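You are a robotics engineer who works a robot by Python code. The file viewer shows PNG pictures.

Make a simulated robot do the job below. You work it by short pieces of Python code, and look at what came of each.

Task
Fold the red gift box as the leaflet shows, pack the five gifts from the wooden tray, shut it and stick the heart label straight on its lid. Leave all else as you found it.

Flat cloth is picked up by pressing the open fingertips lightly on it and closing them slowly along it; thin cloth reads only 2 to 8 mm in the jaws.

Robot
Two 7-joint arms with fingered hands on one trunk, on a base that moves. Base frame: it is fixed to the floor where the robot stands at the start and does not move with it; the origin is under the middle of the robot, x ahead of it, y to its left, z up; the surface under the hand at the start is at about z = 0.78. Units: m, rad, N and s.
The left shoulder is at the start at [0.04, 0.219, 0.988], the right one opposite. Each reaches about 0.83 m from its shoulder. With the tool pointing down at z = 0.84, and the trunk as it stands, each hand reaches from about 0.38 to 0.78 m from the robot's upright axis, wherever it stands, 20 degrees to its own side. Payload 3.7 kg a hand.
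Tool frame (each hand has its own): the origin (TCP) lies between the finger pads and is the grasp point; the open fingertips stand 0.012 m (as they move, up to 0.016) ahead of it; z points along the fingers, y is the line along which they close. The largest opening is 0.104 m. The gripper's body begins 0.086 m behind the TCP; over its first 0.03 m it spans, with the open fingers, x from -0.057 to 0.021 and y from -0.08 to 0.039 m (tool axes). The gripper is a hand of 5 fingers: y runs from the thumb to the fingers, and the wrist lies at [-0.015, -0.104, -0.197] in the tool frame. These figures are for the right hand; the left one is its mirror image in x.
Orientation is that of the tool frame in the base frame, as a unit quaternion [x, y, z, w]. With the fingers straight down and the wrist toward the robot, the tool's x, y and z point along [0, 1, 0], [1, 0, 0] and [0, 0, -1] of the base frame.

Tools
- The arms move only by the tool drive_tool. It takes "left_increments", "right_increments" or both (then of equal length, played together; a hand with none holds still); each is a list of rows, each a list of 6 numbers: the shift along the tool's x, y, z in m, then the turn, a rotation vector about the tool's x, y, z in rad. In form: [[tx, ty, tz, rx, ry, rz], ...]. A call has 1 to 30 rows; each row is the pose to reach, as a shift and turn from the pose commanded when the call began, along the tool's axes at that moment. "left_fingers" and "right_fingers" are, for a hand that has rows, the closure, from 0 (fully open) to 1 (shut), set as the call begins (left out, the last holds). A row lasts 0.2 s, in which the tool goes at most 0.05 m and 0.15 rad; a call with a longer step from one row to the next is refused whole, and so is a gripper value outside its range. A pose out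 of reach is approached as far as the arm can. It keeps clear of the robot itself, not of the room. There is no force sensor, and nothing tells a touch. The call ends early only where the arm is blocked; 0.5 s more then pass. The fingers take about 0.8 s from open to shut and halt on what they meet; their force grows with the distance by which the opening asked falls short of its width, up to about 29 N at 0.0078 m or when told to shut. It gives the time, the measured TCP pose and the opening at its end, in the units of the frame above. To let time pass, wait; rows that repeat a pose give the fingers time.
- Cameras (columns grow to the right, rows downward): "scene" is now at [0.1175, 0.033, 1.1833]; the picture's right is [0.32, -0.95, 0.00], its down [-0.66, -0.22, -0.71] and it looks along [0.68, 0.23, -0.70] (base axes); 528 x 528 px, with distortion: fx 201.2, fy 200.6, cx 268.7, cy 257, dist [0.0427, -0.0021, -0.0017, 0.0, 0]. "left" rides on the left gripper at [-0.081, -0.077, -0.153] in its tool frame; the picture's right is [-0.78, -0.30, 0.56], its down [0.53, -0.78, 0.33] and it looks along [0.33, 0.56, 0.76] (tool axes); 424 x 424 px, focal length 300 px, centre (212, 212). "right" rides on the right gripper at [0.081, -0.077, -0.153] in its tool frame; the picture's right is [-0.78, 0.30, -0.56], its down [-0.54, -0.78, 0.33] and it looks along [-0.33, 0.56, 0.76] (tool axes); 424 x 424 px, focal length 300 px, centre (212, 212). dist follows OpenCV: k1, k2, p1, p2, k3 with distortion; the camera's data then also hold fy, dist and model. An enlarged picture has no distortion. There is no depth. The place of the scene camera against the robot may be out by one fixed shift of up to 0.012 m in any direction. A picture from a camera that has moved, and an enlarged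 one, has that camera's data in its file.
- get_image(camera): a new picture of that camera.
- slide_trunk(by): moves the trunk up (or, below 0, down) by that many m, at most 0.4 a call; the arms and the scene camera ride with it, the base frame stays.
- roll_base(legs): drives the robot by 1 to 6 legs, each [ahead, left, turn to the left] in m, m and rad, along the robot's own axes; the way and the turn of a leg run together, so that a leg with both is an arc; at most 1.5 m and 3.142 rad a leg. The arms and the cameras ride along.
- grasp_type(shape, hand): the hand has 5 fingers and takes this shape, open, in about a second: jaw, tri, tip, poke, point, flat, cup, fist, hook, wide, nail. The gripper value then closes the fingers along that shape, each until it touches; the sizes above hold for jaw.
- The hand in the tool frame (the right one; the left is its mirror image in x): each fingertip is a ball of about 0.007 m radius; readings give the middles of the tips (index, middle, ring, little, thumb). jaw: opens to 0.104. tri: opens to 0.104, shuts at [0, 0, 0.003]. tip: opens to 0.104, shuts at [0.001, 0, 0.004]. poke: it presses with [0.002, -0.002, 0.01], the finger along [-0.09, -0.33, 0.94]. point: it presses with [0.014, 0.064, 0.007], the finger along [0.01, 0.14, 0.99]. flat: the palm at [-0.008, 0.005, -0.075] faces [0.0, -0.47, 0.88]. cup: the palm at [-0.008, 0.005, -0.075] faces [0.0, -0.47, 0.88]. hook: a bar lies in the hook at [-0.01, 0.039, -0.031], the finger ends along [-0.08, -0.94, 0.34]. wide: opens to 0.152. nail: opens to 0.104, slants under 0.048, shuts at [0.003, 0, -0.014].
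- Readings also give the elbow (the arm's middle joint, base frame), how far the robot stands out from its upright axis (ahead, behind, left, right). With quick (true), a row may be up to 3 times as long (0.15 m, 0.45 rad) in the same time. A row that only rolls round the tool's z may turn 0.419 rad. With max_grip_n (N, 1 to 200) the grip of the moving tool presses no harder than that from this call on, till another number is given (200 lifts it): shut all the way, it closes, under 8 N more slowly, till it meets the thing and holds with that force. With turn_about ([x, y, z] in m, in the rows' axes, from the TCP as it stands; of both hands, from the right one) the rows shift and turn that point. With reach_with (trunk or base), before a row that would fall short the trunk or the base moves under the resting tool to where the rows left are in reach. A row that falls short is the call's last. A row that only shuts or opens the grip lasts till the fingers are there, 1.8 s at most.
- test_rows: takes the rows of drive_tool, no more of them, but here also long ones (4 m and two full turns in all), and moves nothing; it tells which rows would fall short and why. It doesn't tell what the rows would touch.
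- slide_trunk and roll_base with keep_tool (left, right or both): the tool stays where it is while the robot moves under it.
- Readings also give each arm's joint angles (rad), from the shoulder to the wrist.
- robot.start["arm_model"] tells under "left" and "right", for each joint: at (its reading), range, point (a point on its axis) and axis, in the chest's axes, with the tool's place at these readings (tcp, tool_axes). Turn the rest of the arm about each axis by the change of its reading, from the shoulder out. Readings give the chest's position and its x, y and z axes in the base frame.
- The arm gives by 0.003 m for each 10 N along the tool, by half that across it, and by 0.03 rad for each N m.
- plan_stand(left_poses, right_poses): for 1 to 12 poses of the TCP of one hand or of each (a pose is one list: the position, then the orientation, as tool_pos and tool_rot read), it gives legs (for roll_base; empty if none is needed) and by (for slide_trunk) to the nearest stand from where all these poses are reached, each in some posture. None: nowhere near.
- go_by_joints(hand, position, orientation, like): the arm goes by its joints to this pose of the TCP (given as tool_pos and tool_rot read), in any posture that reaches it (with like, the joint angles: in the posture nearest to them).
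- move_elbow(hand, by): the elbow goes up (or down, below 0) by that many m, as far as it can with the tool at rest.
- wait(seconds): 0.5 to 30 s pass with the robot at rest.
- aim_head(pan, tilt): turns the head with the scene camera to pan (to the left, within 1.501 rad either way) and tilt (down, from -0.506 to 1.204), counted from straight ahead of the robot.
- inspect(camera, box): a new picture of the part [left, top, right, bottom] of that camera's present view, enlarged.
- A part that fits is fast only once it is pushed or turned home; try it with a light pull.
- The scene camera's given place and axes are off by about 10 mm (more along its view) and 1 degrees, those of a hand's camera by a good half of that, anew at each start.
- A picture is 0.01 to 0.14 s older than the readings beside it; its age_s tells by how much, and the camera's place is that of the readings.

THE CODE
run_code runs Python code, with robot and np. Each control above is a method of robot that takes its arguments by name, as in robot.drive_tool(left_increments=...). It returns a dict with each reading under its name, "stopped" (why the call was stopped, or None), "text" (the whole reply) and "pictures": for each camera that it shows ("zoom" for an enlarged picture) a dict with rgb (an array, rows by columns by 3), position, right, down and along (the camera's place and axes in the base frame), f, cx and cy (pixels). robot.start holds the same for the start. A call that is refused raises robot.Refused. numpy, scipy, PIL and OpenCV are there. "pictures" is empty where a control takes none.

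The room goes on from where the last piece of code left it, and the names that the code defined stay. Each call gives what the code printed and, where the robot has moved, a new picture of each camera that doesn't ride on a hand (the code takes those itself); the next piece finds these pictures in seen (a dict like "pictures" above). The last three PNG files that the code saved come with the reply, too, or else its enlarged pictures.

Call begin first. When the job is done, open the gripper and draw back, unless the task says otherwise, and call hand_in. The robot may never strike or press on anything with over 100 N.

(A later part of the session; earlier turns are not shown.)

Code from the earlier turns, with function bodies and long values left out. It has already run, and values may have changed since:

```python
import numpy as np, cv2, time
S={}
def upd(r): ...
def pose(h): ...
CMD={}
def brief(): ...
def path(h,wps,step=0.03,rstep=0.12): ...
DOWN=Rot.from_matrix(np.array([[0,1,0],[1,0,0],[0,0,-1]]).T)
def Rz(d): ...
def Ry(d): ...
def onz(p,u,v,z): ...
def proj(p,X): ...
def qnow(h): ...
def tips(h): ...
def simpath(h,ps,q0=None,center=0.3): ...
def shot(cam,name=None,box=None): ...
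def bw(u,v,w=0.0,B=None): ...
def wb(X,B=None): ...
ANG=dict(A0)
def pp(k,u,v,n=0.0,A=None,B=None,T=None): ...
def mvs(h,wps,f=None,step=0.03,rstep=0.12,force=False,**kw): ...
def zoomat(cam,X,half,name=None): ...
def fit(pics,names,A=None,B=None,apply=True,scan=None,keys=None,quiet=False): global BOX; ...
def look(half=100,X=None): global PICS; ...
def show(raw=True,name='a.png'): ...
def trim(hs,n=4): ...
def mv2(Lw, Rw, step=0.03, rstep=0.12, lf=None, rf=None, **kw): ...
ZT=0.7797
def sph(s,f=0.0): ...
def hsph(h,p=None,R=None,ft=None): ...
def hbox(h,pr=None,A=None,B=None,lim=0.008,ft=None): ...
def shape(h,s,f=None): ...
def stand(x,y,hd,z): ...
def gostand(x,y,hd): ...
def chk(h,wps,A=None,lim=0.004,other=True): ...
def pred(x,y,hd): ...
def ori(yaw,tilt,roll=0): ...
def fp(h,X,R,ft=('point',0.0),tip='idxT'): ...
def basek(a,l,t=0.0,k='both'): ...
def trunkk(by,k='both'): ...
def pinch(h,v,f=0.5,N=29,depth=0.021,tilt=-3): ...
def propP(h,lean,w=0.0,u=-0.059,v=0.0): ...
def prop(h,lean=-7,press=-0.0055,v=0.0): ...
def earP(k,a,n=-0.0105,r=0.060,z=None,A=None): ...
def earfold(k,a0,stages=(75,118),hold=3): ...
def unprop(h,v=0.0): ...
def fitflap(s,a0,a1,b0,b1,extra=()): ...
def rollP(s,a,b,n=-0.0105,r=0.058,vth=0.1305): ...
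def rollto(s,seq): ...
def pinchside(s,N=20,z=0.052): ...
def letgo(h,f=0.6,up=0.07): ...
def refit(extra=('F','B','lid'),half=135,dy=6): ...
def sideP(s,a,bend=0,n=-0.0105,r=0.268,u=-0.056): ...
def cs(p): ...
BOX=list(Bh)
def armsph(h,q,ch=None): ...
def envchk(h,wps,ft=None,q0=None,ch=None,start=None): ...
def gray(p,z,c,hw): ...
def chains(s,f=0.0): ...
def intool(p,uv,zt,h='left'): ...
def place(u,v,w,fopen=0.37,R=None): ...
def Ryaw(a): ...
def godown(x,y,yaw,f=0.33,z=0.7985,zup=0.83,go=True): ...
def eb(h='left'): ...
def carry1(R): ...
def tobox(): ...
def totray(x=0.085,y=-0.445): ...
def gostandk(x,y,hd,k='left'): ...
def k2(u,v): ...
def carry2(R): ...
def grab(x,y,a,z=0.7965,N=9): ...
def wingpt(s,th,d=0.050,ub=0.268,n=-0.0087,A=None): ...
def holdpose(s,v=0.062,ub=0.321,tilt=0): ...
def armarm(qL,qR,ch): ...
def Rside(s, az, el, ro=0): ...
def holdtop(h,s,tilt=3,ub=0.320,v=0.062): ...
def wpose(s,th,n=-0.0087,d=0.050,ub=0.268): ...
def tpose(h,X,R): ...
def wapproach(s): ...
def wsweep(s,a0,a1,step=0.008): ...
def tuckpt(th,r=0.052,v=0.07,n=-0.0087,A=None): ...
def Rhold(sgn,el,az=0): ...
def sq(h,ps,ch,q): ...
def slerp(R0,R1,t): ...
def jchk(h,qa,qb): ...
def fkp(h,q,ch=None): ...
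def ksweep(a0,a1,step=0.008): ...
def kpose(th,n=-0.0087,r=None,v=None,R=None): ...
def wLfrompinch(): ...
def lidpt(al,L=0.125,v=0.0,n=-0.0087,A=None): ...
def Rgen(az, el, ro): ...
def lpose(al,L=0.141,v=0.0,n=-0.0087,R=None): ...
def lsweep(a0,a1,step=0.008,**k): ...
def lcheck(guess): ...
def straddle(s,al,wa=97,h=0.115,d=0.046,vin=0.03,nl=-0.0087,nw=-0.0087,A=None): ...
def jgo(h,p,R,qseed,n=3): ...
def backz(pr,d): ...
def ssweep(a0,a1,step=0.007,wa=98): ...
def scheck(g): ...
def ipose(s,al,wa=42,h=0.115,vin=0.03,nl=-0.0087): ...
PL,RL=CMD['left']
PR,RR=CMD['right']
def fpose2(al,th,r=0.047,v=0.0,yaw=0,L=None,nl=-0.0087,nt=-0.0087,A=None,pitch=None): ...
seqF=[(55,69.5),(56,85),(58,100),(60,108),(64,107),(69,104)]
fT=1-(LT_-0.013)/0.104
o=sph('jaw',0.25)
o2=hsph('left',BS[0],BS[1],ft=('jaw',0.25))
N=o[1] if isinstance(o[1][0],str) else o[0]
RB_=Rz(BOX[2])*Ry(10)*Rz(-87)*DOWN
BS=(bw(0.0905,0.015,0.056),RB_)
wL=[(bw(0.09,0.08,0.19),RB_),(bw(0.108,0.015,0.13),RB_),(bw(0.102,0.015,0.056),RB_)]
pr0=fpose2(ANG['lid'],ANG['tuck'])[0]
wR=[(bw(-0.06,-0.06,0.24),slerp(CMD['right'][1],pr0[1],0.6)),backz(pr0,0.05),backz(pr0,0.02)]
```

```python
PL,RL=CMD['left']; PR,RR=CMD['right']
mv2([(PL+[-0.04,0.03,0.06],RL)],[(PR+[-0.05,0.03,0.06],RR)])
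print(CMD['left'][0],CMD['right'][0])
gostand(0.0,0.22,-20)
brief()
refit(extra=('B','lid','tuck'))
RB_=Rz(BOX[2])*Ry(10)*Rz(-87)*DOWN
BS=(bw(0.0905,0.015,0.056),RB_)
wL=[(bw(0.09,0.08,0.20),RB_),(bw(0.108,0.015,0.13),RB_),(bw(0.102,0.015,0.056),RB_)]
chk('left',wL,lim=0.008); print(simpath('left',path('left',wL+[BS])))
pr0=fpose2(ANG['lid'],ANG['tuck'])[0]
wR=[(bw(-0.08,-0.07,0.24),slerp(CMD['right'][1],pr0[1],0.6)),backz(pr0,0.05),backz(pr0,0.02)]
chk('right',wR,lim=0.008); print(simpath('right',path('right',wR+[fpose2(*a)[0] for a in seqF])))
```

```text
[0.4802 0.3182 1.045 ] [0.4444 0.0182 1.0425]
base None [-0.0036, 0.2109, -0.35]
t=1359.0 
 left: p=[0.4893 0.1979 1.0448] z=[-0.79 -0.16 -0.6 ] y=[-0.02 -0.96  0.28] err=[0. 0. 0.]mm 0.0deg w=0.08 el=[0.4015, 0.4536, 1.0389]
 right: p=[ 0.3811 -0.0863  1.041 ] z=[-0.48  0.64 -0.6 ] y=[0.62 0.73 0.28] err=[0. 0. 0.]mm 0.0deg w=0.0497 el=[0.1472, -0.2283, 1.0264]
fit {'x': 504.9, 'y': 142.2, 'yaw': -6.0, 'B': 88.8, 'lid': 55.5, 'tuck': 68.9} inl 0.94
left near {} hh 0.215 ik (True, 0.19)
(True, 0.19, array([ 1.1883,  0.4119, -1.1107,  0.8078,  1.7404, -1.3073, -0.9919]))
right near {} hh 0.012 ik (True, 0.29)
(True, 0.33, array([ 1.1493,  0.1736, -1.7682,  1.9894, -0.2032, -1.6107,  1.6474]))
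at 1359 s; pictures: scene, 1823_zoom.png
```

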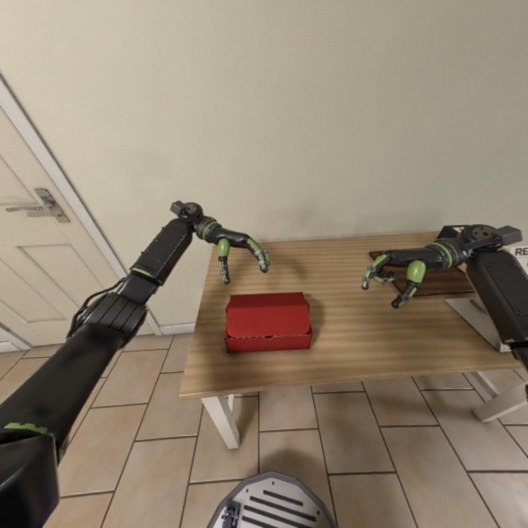

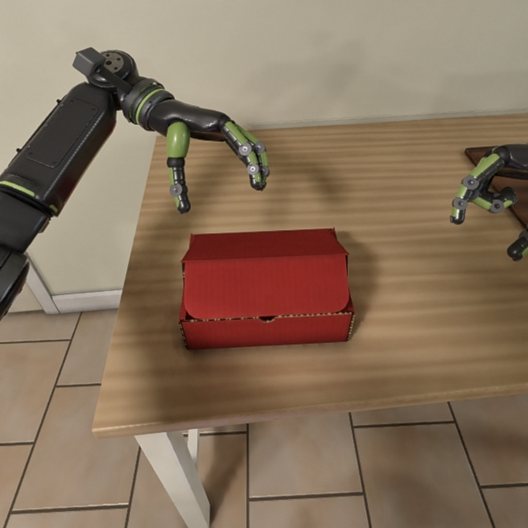

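```python
mvs('left',wL,step=0.02); trim('left',2)
mvs('left',[BS],step=0.005)
chk('right',wR,lim=0.008)
mvs('right',wR,step=0.025,f=fT); trim('right',2)
print(np.array(S['right_fingertips']).round(4))
brief()
refit(extra=('B','lid','tuck'))
show(raw=True)
```

```text
right near {} hh 0.077 ik (True, 0.3)
[[ 0.0001  0.0333  0.0035]
 [-0.0093 -0.0044 -0.0471]
 [-0.0244 -0.0068 -0.0549]
 [-0.0371 -0.0081 -0.0621]
 [-0.0004 -0.0338  0.0024]]
t=1371.4 
 left: p=[0.5961 0.1499 0.8339] z=[-0.17  0.02 -0.99] y=[-0.06 -1.   -0.01] err=[-0.4  2.3 -1.8]mm 0.2deg w=0.0751 el=[0.4011, 0.4051, 1.0256]
 right: p=[0.4429 0.1483 0.9609] z=[ 0.23 -0.02 -0.97] y=[ 0.97 -0.1   0.23] err=[-0.1 -0.5  0.2]mm 0.0deg w=0.051 el=[0.2371, -0.1271, 1.0573]
fit {'x': 503.1, 'y': 142.9, 'yaw': -6.2, 'B': 87.1, 'lid': 58.0, 'tuck': 62.4} inl 0.95
at 1371 s; pictures: scene, a.png
```

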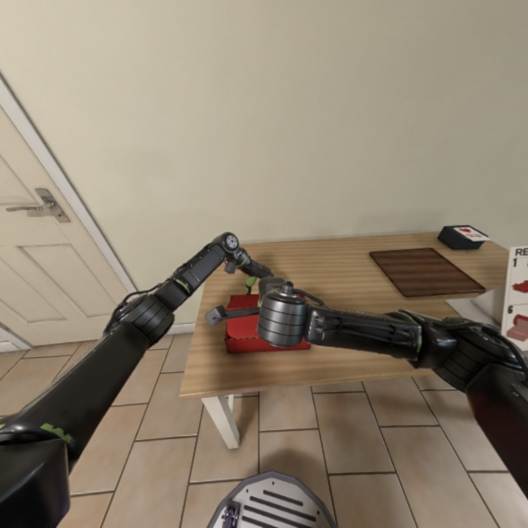

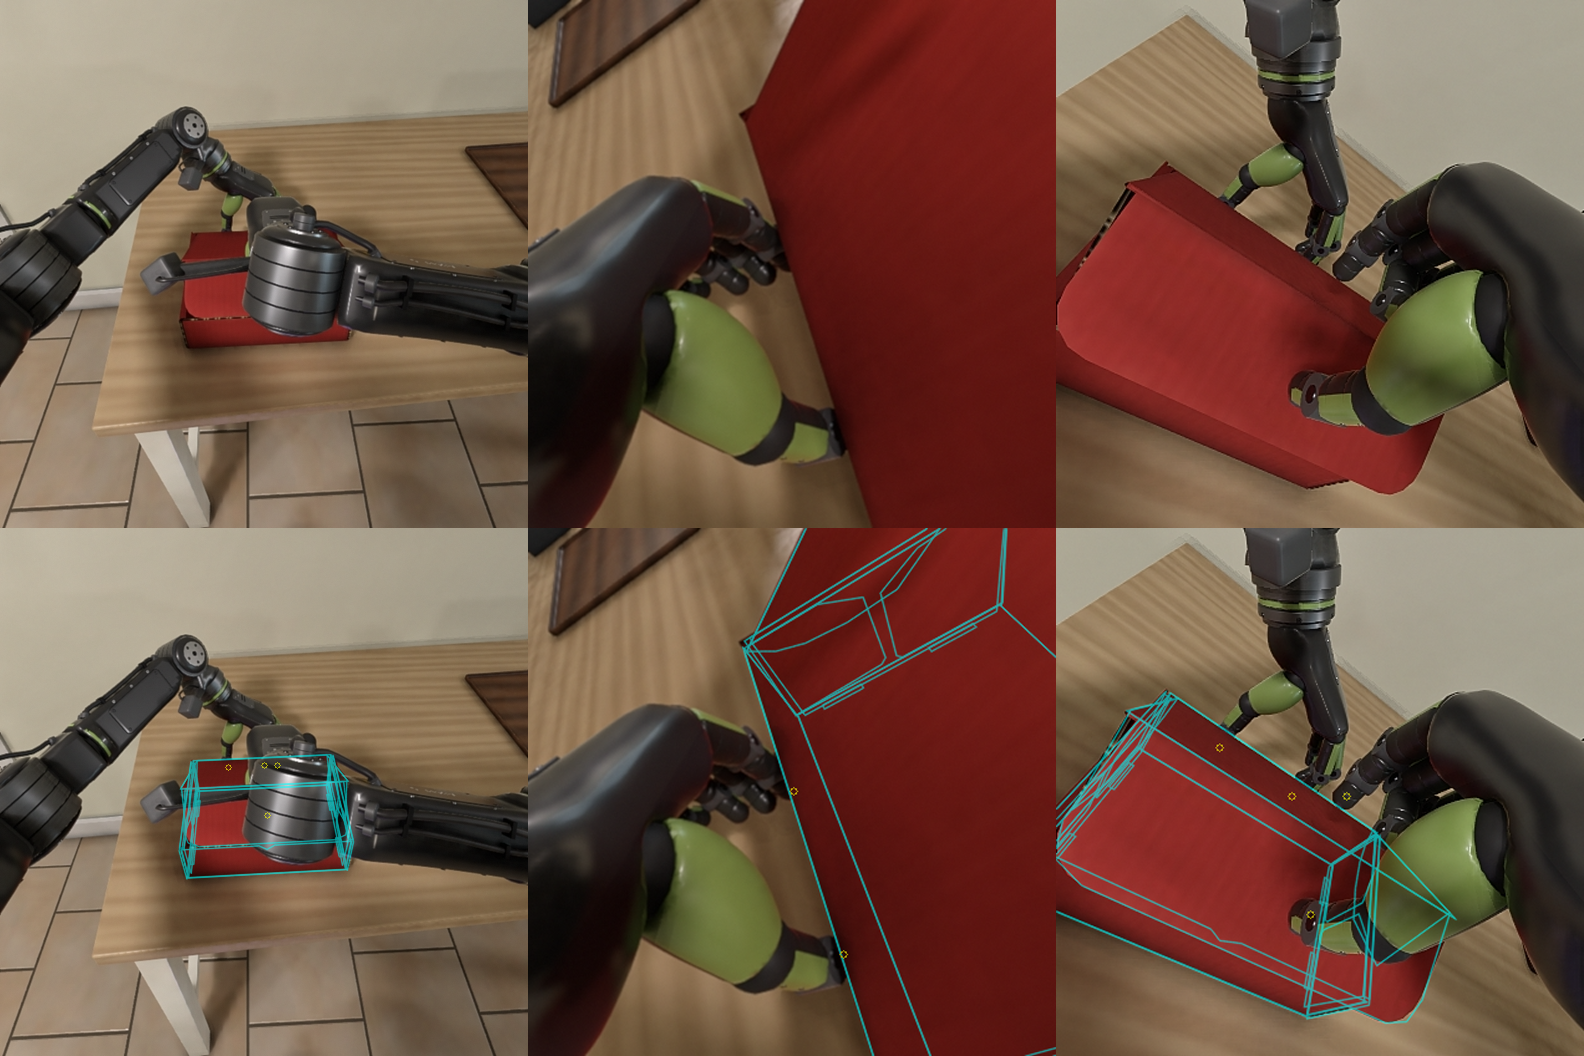

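```python
ANG.update(B=89.7,lid=55,tuck=69.3); BOX[0]=0.504
AF=dict(ANG)
def fgo(seq,step=0.006):
    mvs('right',[fpose2(a,t,A=AF)[0] for a,t in seq],step=step,rstep=0.06)
def fcheck(al,th):
    ANG['lid']=al; ANG['tuck']=th
    look(110); fit(PICS,['lid','tuck']) if False else None
    refit(extra=('B','lid','tuck'))
    print([wb(t).round(4) for t in np.array(tips('right'))[[0,4]]],'tuck tip',wb(pp('tuck',0.381,0,-0.0015)).round(4))
    brief(); show(raw=True)
fgo([(55,70),(55.5,78),(56,86),(57,94),(58,102)])
fcheck(58,98)
```

```text
fit {'x': 505.0, 'y': 142.6, 'yaw': -5.9, 'B': 89.1, 'lid': 58.7, 'tuck': 84.1} inl 0.92
[array([-0.0198,  0.0003,  0.1524]), array([-0.0809,  0.0007,  0.1222])] tuck tip [-0.0965 -0.      0.1068]
t=1374.3 
 left: p=[0.5958 0.1497 0.8341] z=[-0.17  0.02 -0.99] y=[-0.06 -1.   -0.01] err=[-0.7  2.1 -1.6]mm 0.2deg w=0.0798 el=[0.401, 0.4065, 1.0262]
 right: p=[0.4541 0.1483 0.9206] z=[ 0.44 -0.05 -0.9 ] y=[ 0.89 -0.1   0.44] err=[-1.6  0.2  2. ]mm 0.5deg w=0.0549 el=[0.2221, -0.1356, 1.0306]
at 1374 s; pictures: scene, a.png
```

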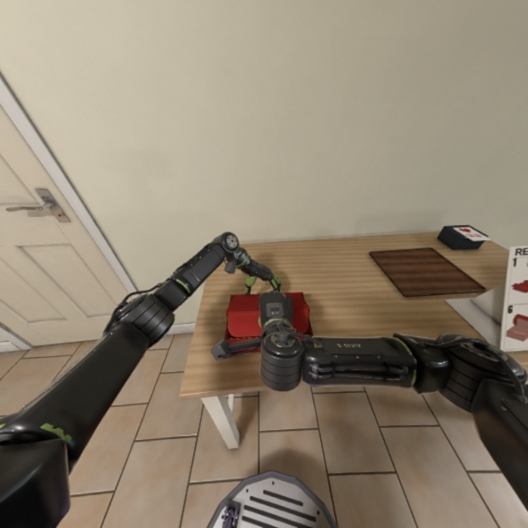

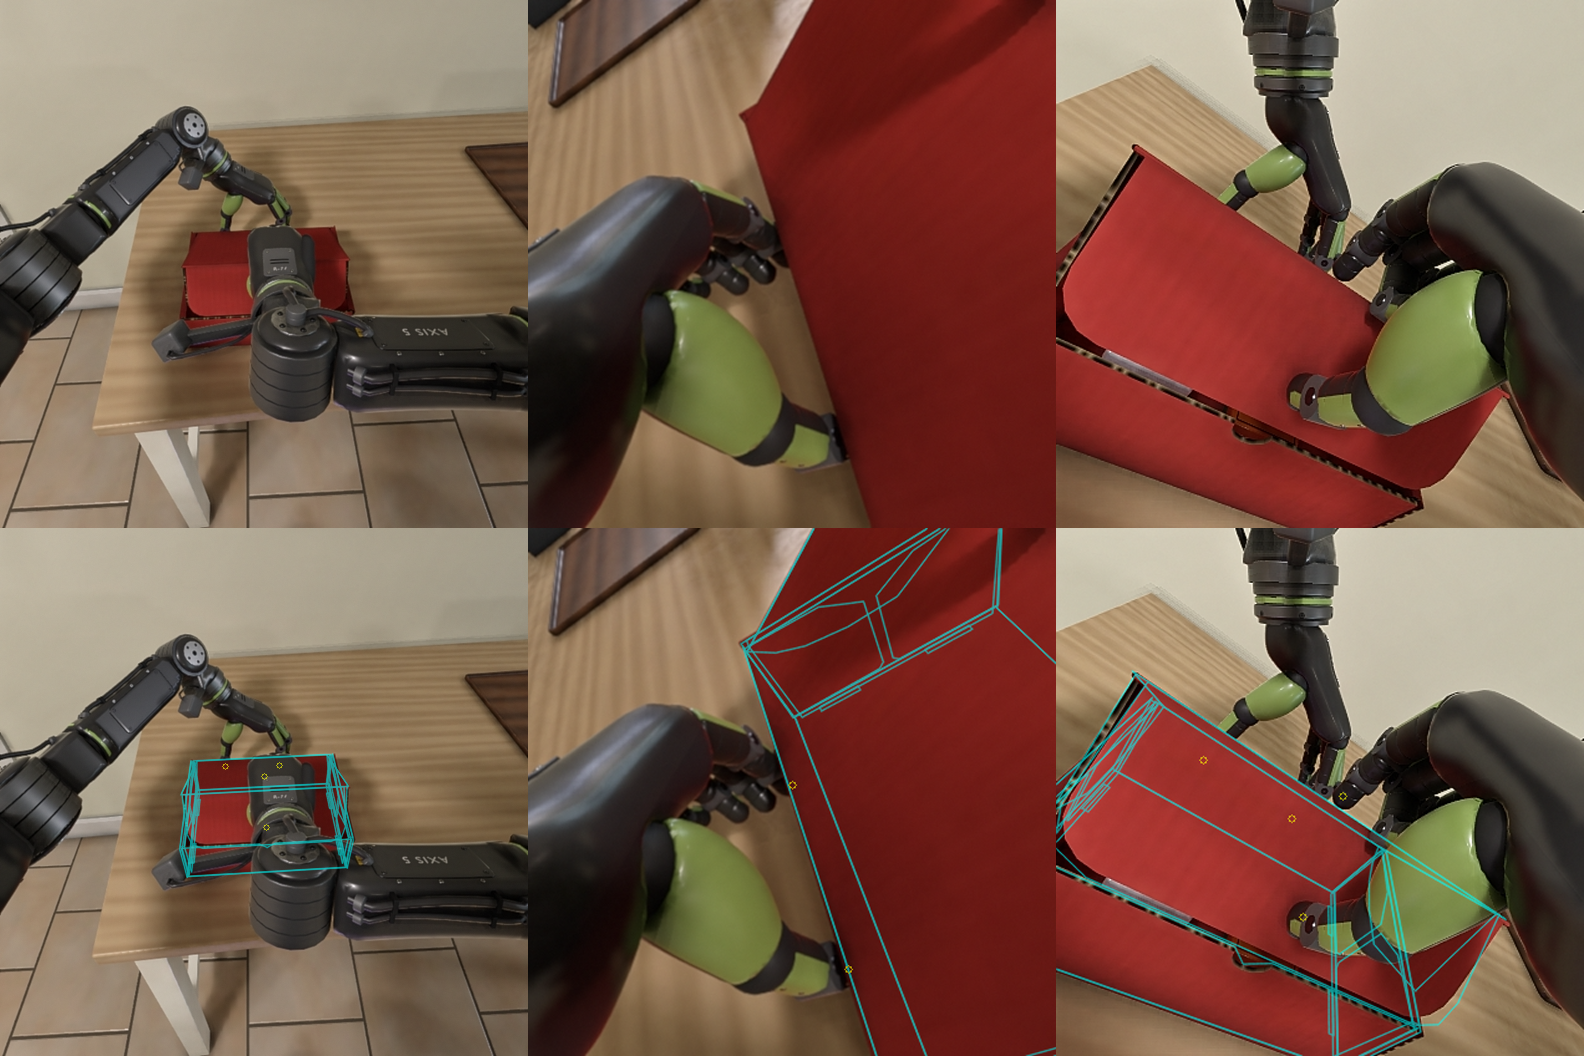

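```python
fgo([(58.5,107),(59,112)])
brief()
print([wb(t).round(4) for t in np.array(tips('right'))[[0,4]]])
pR=shot('right')
from PIL import Image,ImageDraw
def tuckview(pR,cands,name='a.png',sc=2):
    im=Image.fromarray(pR['rgb']).resize((424*sc,424*sc),Image.LANCZOS); d=ImageDraw.Draw(im)
    cols=['cyan','yellow','lime','white']
    for (al,th),c in zip(cands,cols):
        A=dict(AF,lid=al,tuck=th)
        for ub,n in ((0.381,-0.0015),(0.310,-0.0015)):
            for v in np.arange(-0.08,0.081,0.02):
                q=np.array(proj(pR,pp('tuck',ub,v,n,A)))[:2]*sc+0.5*(sc-1)
                d.ellipse([q[0]-2,q[1]-2,q[0]+2,q[1]+2],fill=c)
    for v in np.arange(-0.1,0.101,0.02):
        q=np.array(proj(pR,bw(-0.0785,v,0.0775)))[:2]*sc+0.5*(sc-1)
        d.ellipse([q[0]-2,q[1]-2,q[0]+2,q[1]+2],fill='magenta')
    im.save(name)
tuckview(pR,[(59,100),(59,105),(59,110)])
```

```text
t=1375.3 
 left: p=[0.5963 0.1499 0.8341] z=[-0.17  0.02 -0.99] y=[-0.05 -1.   -0.01] err=[-0.2  2.3 -1.6]mm 0.1deg w=0.0787 el=[0.401, 0.4065, 1.0262]
 right: p=[0.4604 0.1484 0.9164] z=[ 0.44 -0.05 -0.9 ] y=[ 0.89 -0.1   0.44] err=[-3.2  1.5  4.2]mm 0.3deg w=0.0534 el=[0.2197, -0.1353, 1.0293]
[array([-0.0135,  0.0012,  0.1482]), array([-0.0758,  0.0011,  0.1179])]
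Traceback (most recent call last):
  File "code218", line 20, in <module>
    tuckview(pR,[(59,100),(59,105),(59,110)])
    ~~~~~~~~^^^^^^^^^^^^^^^^^^^^^^^^^^^^^^^^^
  File "code218", line 15, in tuckview
    d.ellipse([q[0]-2,q[1]-2,q[0]+2,q[1]+2],fill=c)
                      ~^^^
IndexError: index 1 is out of bounds for axis 0 with size 1
at 1375 s; pictures: scene
```

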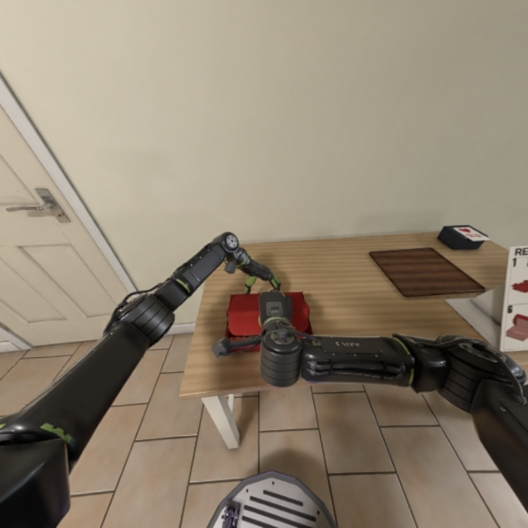

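```python
def pj(p,X): return np.array(proj(p,X)).reshape(-1)[:2]
def tuckview(pR,cands,name='a.png',sc=2):
    im=Image.fromarray(pR['rgb']).resize((424*sc,424*sc),Image.LANCZOS); d=ImageDraw.Draw(im)
    cols=['cyan','yellow','lime','white']
    for (al,th),c in zip(cands,cols):
        A=dict(AF,lid=al,tuck=th)
        for ub,n in ((0.381,-0.0015),(0.310,-0.0015)):
            for v in np.arange(-0.08,0.081,0.02):
                q=pj(pR,pp('tuck',ub,v,n,A))*sc+0.5*(sc-1)
                d.ellipse([q[0]-2,q[1]-2,q[0]+2,q[1]+2],fill=c)
    for v in np.arange(-0.1,0.101,0.02):
        q=pj(pR,bw(-0.0785,v,0.0775))*sc+0.5*(sc-1)
        d.ellipse([q[0]-2,q[1]-2,q[0]+2,q[1]+2],fill='magenta')
    im.save(name)
tuckview(pR,[(59,100),(59,105),(59,110)])
z=zoomat('scene',bw(-0.07,0.07,0.10),26,'b.png')
```

```text
at 1375 s; pictures: a.png, b.png
```

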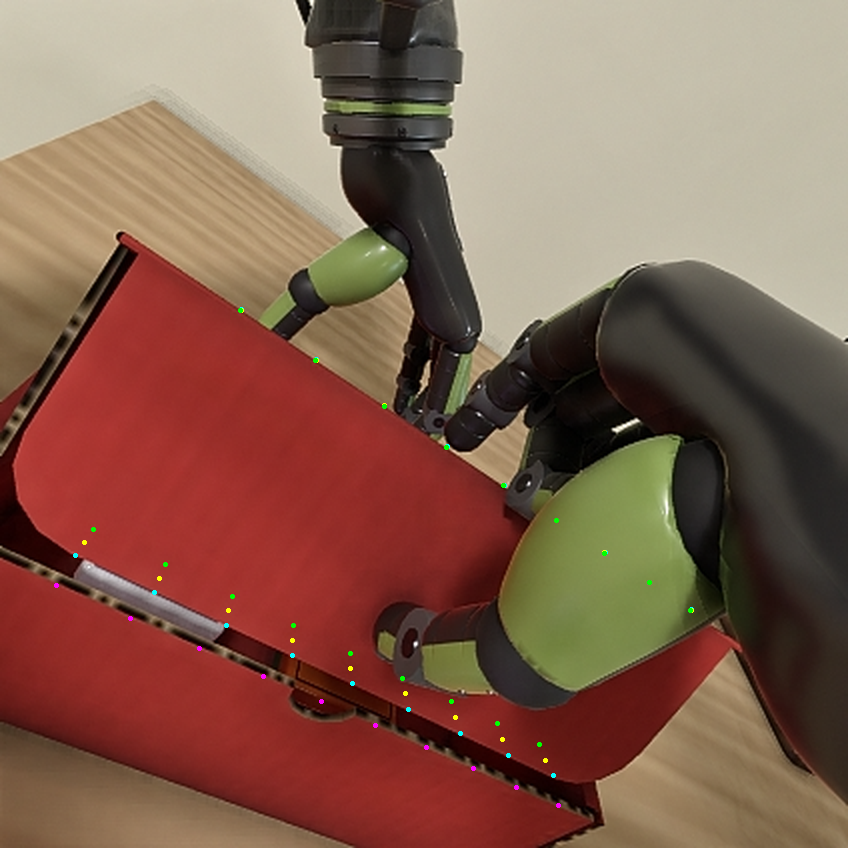

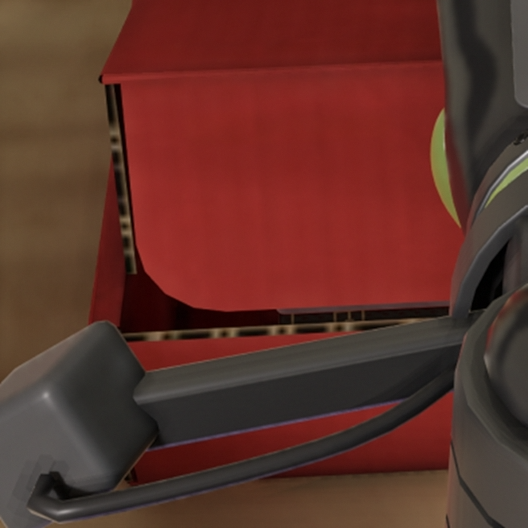

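```python
fgo([(59.5,116),(60.5,119),(62,119)])
brief()
print([wb(t).round(4) for t in np.array(tips('right'))[[0,4]]])
pR=shot('right')
tuckview(pR,[(62,102),(62,106),(62,110)])
z=zoomat('scene',bw(-0.07,0.07,0.10),26,'b.png')
```

```text
t=1376.4 
 left: p=[0.5995 0.149  0.8368] z=[-0.17  0.02 -0.99] y=[-0.05 -1.   -0.01] err=[3.  1.4 1.1]mm 0.3deg w=0.08 el=[0.4005, 0.4046, 1.0241]
 right: p=[0.4636 0.149  0.9053] z=[ 0.44 -0.05 -0.9 ] y=[ 0.89 -0.09  0.44] err=[-3.8  2.5  2. ]mm 0.4deg w=0.0534 el=[0.2184, -0.1333, 1.0282]
[array([-0.0105,  0.0021,  0.1373]), array([-0.0729,  0.0024,  0.1073])]
at 1376 s; pictures: scene, a.png, b.png
```

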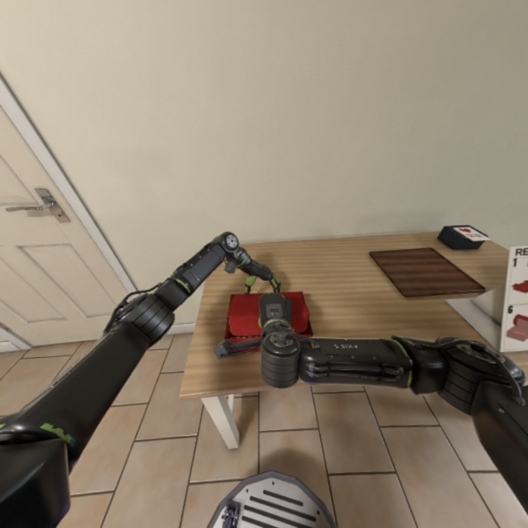

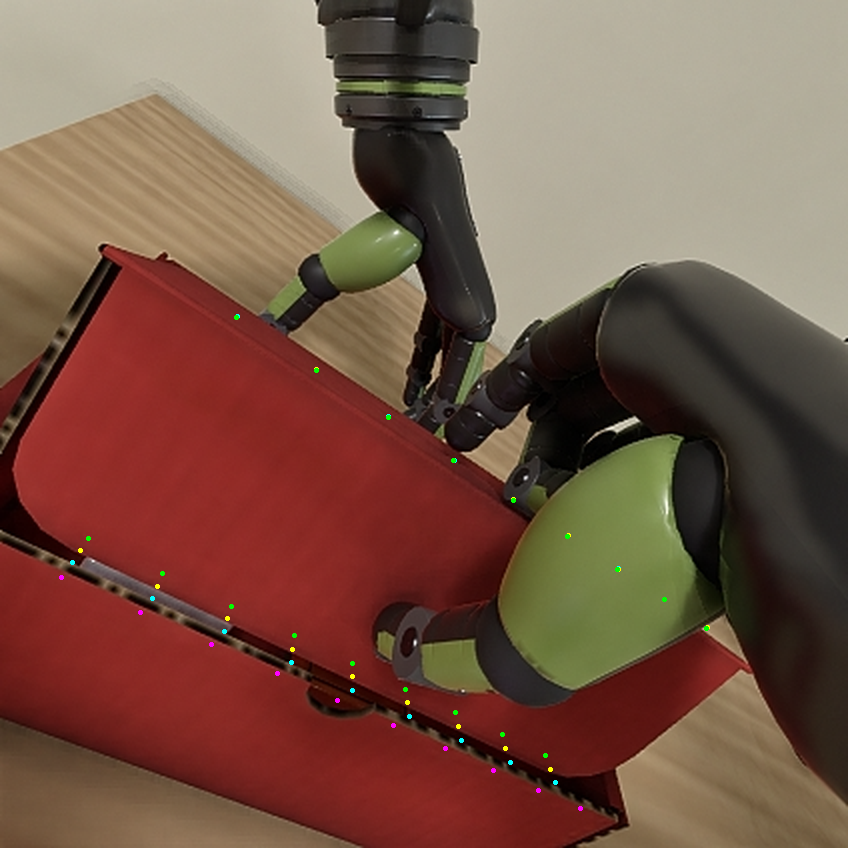

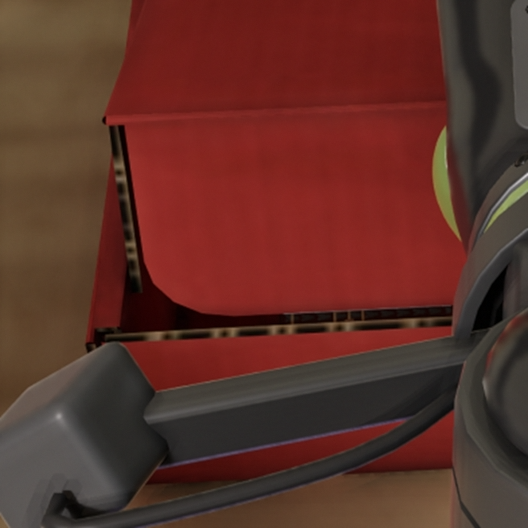

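```python
def uwray(p,pts,sc=2):
    o=wb(np.array(p['position'])); out=[]
    for x,y in pts:
        X=onz(p,(x-0.5*(sc-1))/sc,(y-0.5*(sc-1))/sc,ZT+0.08); d=wb(X)-o
        out.append(np.degrees(np.arctan2(-d[2],d[0])))
    return o,np.array(out)
o,aW=uwray(pR,[(20,545),(120,591),(240,650),(440,738),(560,790)]); print(o.round(4),aW.round(2))
o,aT=uwray(pR,[(90,559),(230,626),(400,703),(565,773)]); print(aT.round(2))
o,aC=uwray(pR,[(118,250),(200,297),(300,358)]); print(aC.round(2))
def solve(o,aW,aT,aC):
    uW=o[0]+(o[2]-0.0775)/np.tan(np.radians(aW.mean())); du=uW+0.0785
    best=None
    for al in np.arange(55,80,0.1):
        c=wb(pp('lid',0.310,0,-0.001,dict(AF,lid=al))); e=abs(np.degrees(np.arctan2(o[2]-c[2],c[0]+du-o[0]))-aC.mean())
        if best is None or e<best[0]: best=(e,al)
    al=best[1]; best=None
    for th in np.arange(85,120,0.1):
        c=wb(pp('tuck',0.381,0,-0.0015,dict(AF,lid=al,tuck=th))); e=abs(np.degrees(np.arctan2(o[2]-c[2],c[0]+du-o[0]))-aT.mean())
        if best is None or e<best[0]: best=(e,th,c)
    print('box shift',round(du,4),'lid',round(al,1),'tuck',round(best[1],1),'tip (outer)',best[2].round(4),'wall inner face u=-0.077')
solve(o,aW,aT,aC)
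```

```text
[-0.1762  0.0799  0.2193] [54.51 54.55 54.9  54.74 54.54]
[53.3  53.46 53.34 52.73]
[30.25 29.76 29.39]
box shift 0.0028 lid 63.4 tuck 105.3 tip (outer) [-0.0751  0.      0.0802] wall inner face u=-0.077
at 1376 s; pictures: none, as the robot has not moved
```

```python
fgo([(62,122),(64,122),(66,121.5)],step=0.004)
brief()
print([wb(t).round(4) for t in np.array(tips('right'))[[0,4]]])
pR=shot('right')
tuckview(pR,[(67,104)])
z=zoomat('scene',bw(-0.07,0.07,0.10),26,'b.png')
```

```text
t=1377.9 
 left: p=[0.5973 0.1485 0.8349] z=[-0.17  0.02 -0.99] y=[-0.05 -1.   -0.01] err=[ 0.8  0.9 -0.8]mm 0.2deg w=0.0782 el=[0.3967, 0.4066, 1.0279]
 right: p=[0.464  0.1471 0.8971] z=[ 0.49 -0.05 -0.87] y=[ 0.87 -0.09  0.49] err=[-3.1  0.6  2.7]mm 0.4deg w=0.0516 el=[0.2165, -0.136, 1.0164]
[array([-0.0105,  0.0004,  0.1306]), array([-0.0692,  0.0002,  0.0986])]
at 1378 s; pictures: scene, a.png, b.png
```

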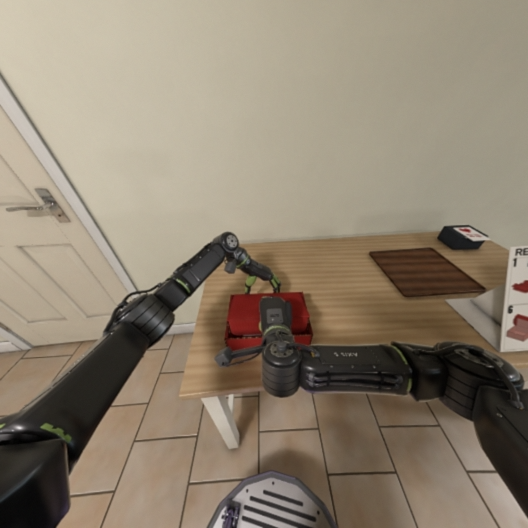

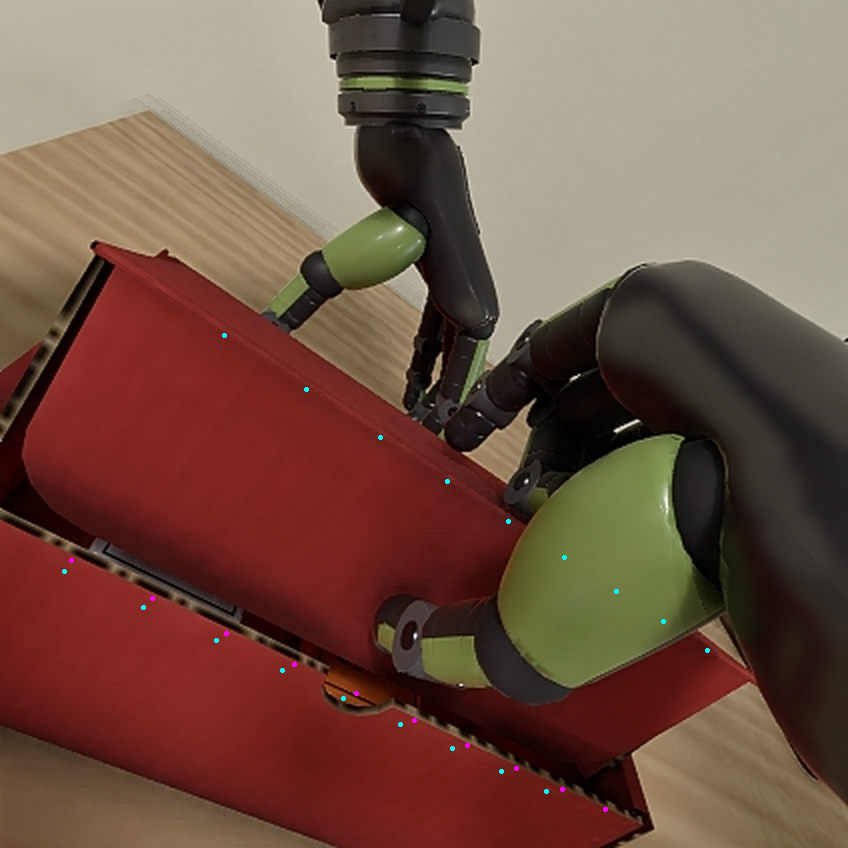

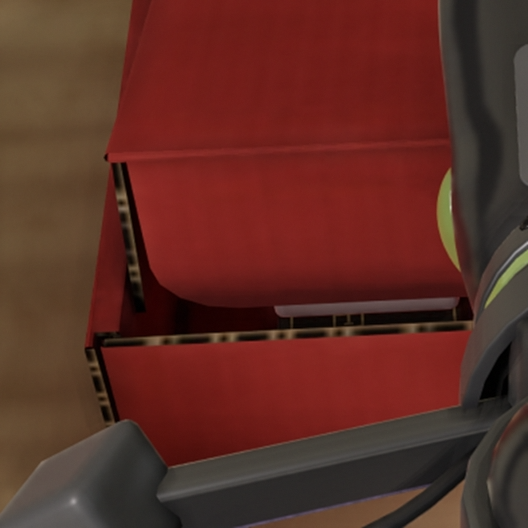

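```python
fgo([(67,116),(68.5,111),(70,107),(70,100),(70,92)],step=0.005)
brief()
print([wb(t).round(4) for t in np.array(tips('right'))[[0,4]]])
pR=shot('right')
tuckview(pR,[(70,100)])
z=zoomat('scene',bw(-0.07,0.07,0.10),26,'b.png')
```

```text
t=1380.2 
 left: p=[0.5965 0.1493 0.8342] z=[-0.17  0.02 -0.99] y=[-0.06 -1.   -0.01] err=[ 0.   1.7 -1.5]mm 0.3deg w=0.0795 el=[0.3967, 0.4066, 1.0279]
 right: p=[0.4376 0.1499 0.8953] z=[ 0.61 -0.07 -0.79] y=[ 0.79 -0.08  0.61] err=[-2.3  0.6  1.5]mm 0.3deg w=0.0519 el=[0.2056, -0.1343, 1.0036]
[array([-0.0393,  0.0003,  0.1332]), array([-0.0927,  0.0004,  0.0928])]
at 1380 s; pictures: scene, a.png, b.png
```

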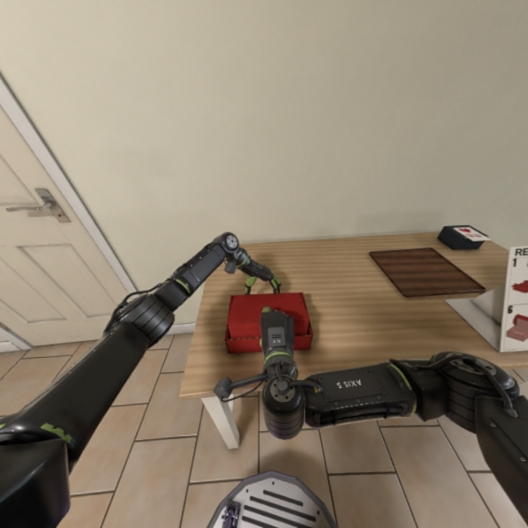

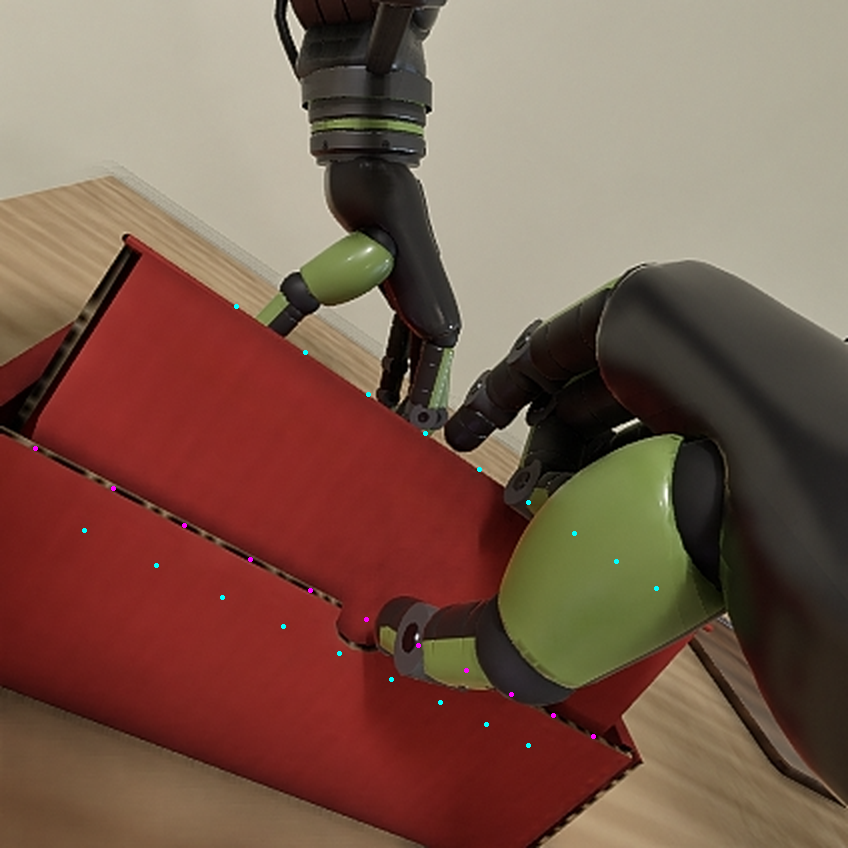

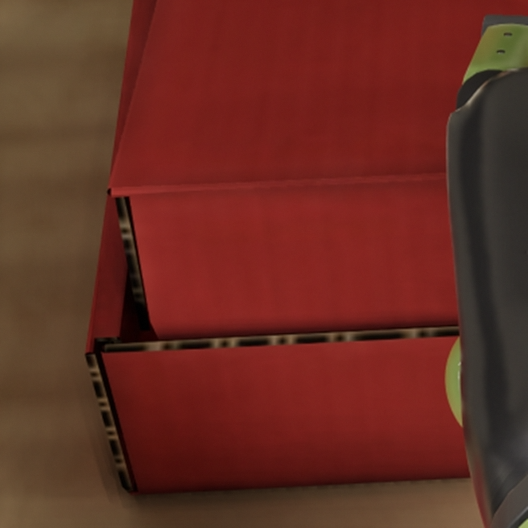

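```python
Rk=CMD['right'][1]
def dpose(al,b=0.028,n=-0.0087,R=None):
    R=R or Rk
    I=pp('lid',0.310-b,0.0,n,dict(AF,lid=al))
    return (I-R.apply([0,0.0333,0.0035]),R)
print(hbox('right',dpose(90),A=dict(AF,lid=90,tuck=90,wL=90,wR=90),lim=0.012),simpath('right',path('right',[dpose(a) for a in (72,80,92)])))
mvs('right',[dpose(a) for a in np.arange(71,86,2)],step=0.005)
brief()
print([wb(t).round(4) for t in np.array(tips('right'))[[0,4]]],wb(dpose(85)[0]+Rk.apply([0,0.0333,0.0035])).round(4))
pR=shot('right','a.png')
z=zoomat('scene',bw(-0.07,0.07,0.08),26,'b.png')
```

```text
{'lid': (3, 'idxT')} (True, 0.41, array([ 0.745 ,  0.2191, -1.5775,  1.9453, -0.5405, -1.4713,  1.4288]))
t=1382.2 
 left: p=[0.5964 0.1493 0.8341] z=[-0.17  0.02 -0.99] y=[-0.06 -1.   -0.01] err=[-0.1  1.7 -1.6]mm 0.3deg w=0.0773 el=[0.3967, 0.4066, 1.0279]
 right: p=[0.4278 0.1509 0.8638] z=[ 0.61 -0.07 -0.79] y=[ 0.79 -0.09  0.61] err=[-2.3  0.6  2. ]mm 0.3deg w=0.0536 el=[0.1975, -0.1345, 0.9897]
[array([-0.0485,  0.0001,  0.1021]), array([-0.1035,  0.0007,  0.0603])] [-0.0468 -0.      0.0997]
at 1382 s; pictures: scene, a.png, b.png
```

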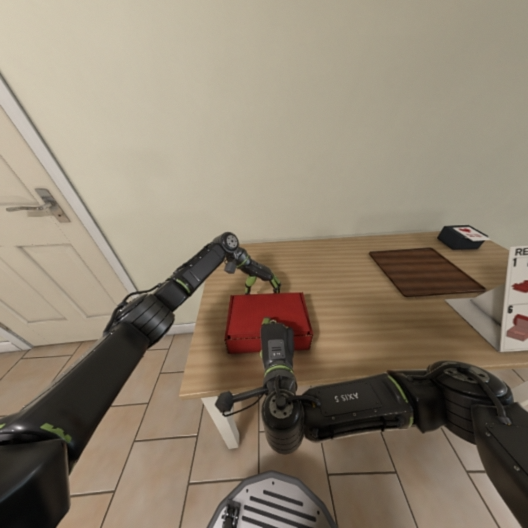

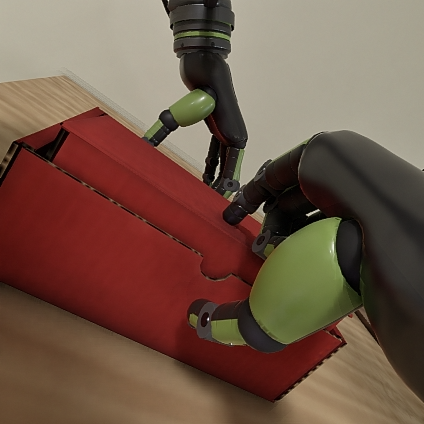

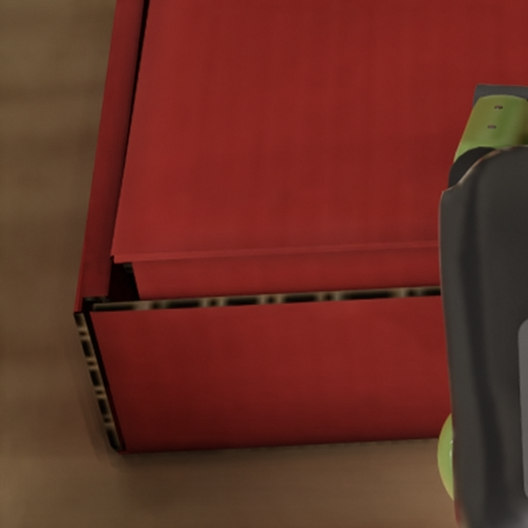

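```python
for a in (88,90,91.5,93):
    mvs('right',[dpose(a)],step=0.004)
    P,R_=pose('right')
    print(a,'err',((P-CMD['right'][0])*1000).round(1),wb(np.array(tips('right'))[0]).round(4))
upd(robot.wait(seconds=4))
brief()
pR=shot('right','a.png')
z=zoomat('scene',bw(-0.07,0.07,0.08),26,'b.png')
```

```text
88 err [-3.7  0.1  3. ] [-0.0506 -0.0005  0.0965]
90 err [-2.  -0.1  1.9] [-0.0493 -0.0005  0.091 ]
91.5 err [-1.6  0.2  2.4] [-0.0505 -0.0006  0.087 ]
93 err [-1.7 -0.6  1.2] [-0.0493 -0.0011  0.0822]
t=1389.1 
 left: p=[0.5964 0.1493 0.8341] z=[-0.17  0.02 -0.99] y=[-0.06 -1.   -0.01] err=[-0.1  1.7 -1.6]mm 0.3deg w=0.0795 el=[0.3967, 0.4066, 1.0279]
 right: p=[0.4265 0.1511 0.8451] z=[ 0.61 -0.07 -0.79] y=[ 0.79 -0.08  0.61] err=[-2.   0.6  1. ]mm 0.3deg w=0.0531 el=[0.1924, -0.1307, 0.9791]
at 1389 s; pictures: scene, a.png, b.png
```

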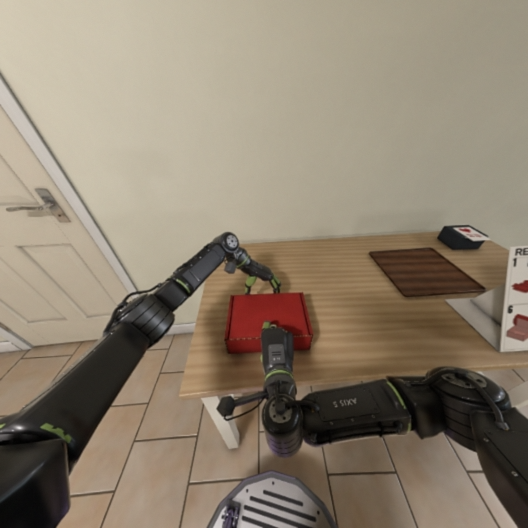

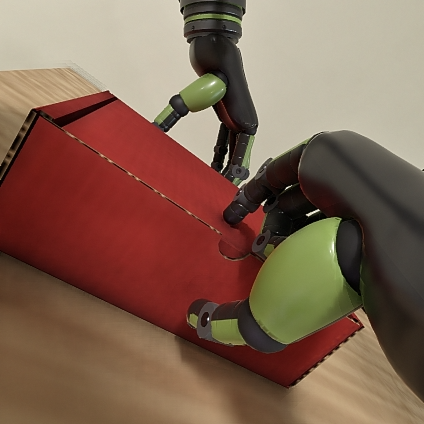

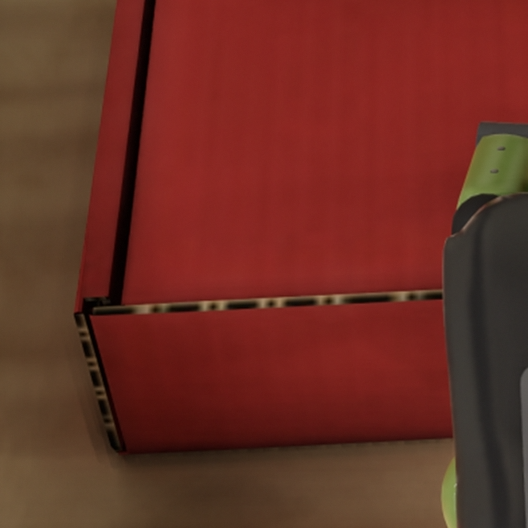

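```python
mvs('right',[dpose(a) for a in (91,88,84)],step=0.004)
P,R_=CMD['right']
mvs('right',[(P+[-0.02,0,0.035],R_)],step=0.012)
upd(robot.wait(seconds=3))
ANG.update(lid=89,tuck=90,wL=90,wR=90,B=89.7)
refit(extra=('B','lid'))
pR=shot('right','a.png')
z=zoomat('scene',bw(-0.07,0.07,0.08),26,'b.png')
```

```text
fit {'x': 505.1, 'y': 141.5, 'yaw': -6.0, 'B': 89.8, 'lid': 91.0} inl 0.95
at 1395 s; pictures: scene, a.png, b.png
```

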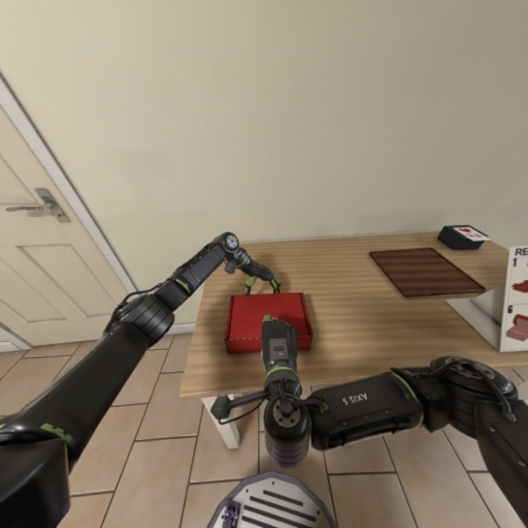

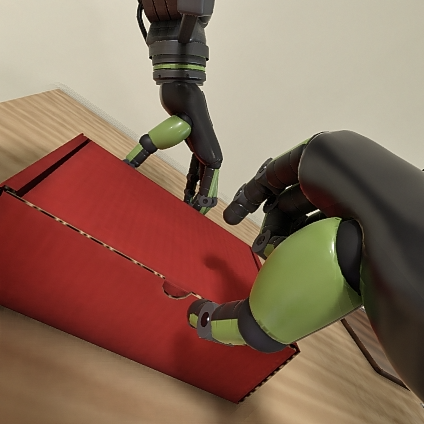

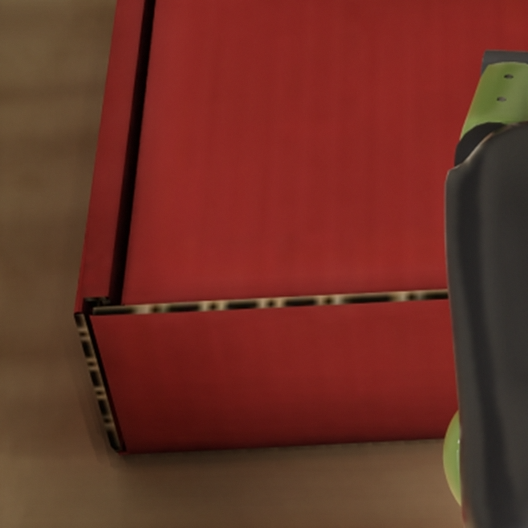

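```python
P,R_=CMD['right']; PL,RL=CMD['left']
mv2([(PL+[0.015,0,0.0],RL),(PL+[0.015,0.0,0.09],RL),(PL+[-0.05,0.14,0.16],RL)],[(P+[-0.005,0,0.02],R_),(P+[-0.01,-0.03,0.06],R_),(P+[-0.02,-0.2,0.12],Rz(25)*R_)],step=0.02)
refit(extra=('B','lid'))
show(raw=True)
print(BOX)
```

```text
fit {'x': 503.3, 'y': 141.0, 'yaw': -6.1, 'B': 89.5, 'lid': 91.5} inl 0.98
[np.float64(0.5033168423538662), np.float64(0.14099546655625467), np.float64(-6.06699992444058)]
at 1399 s; pictures: scene, a.png
```

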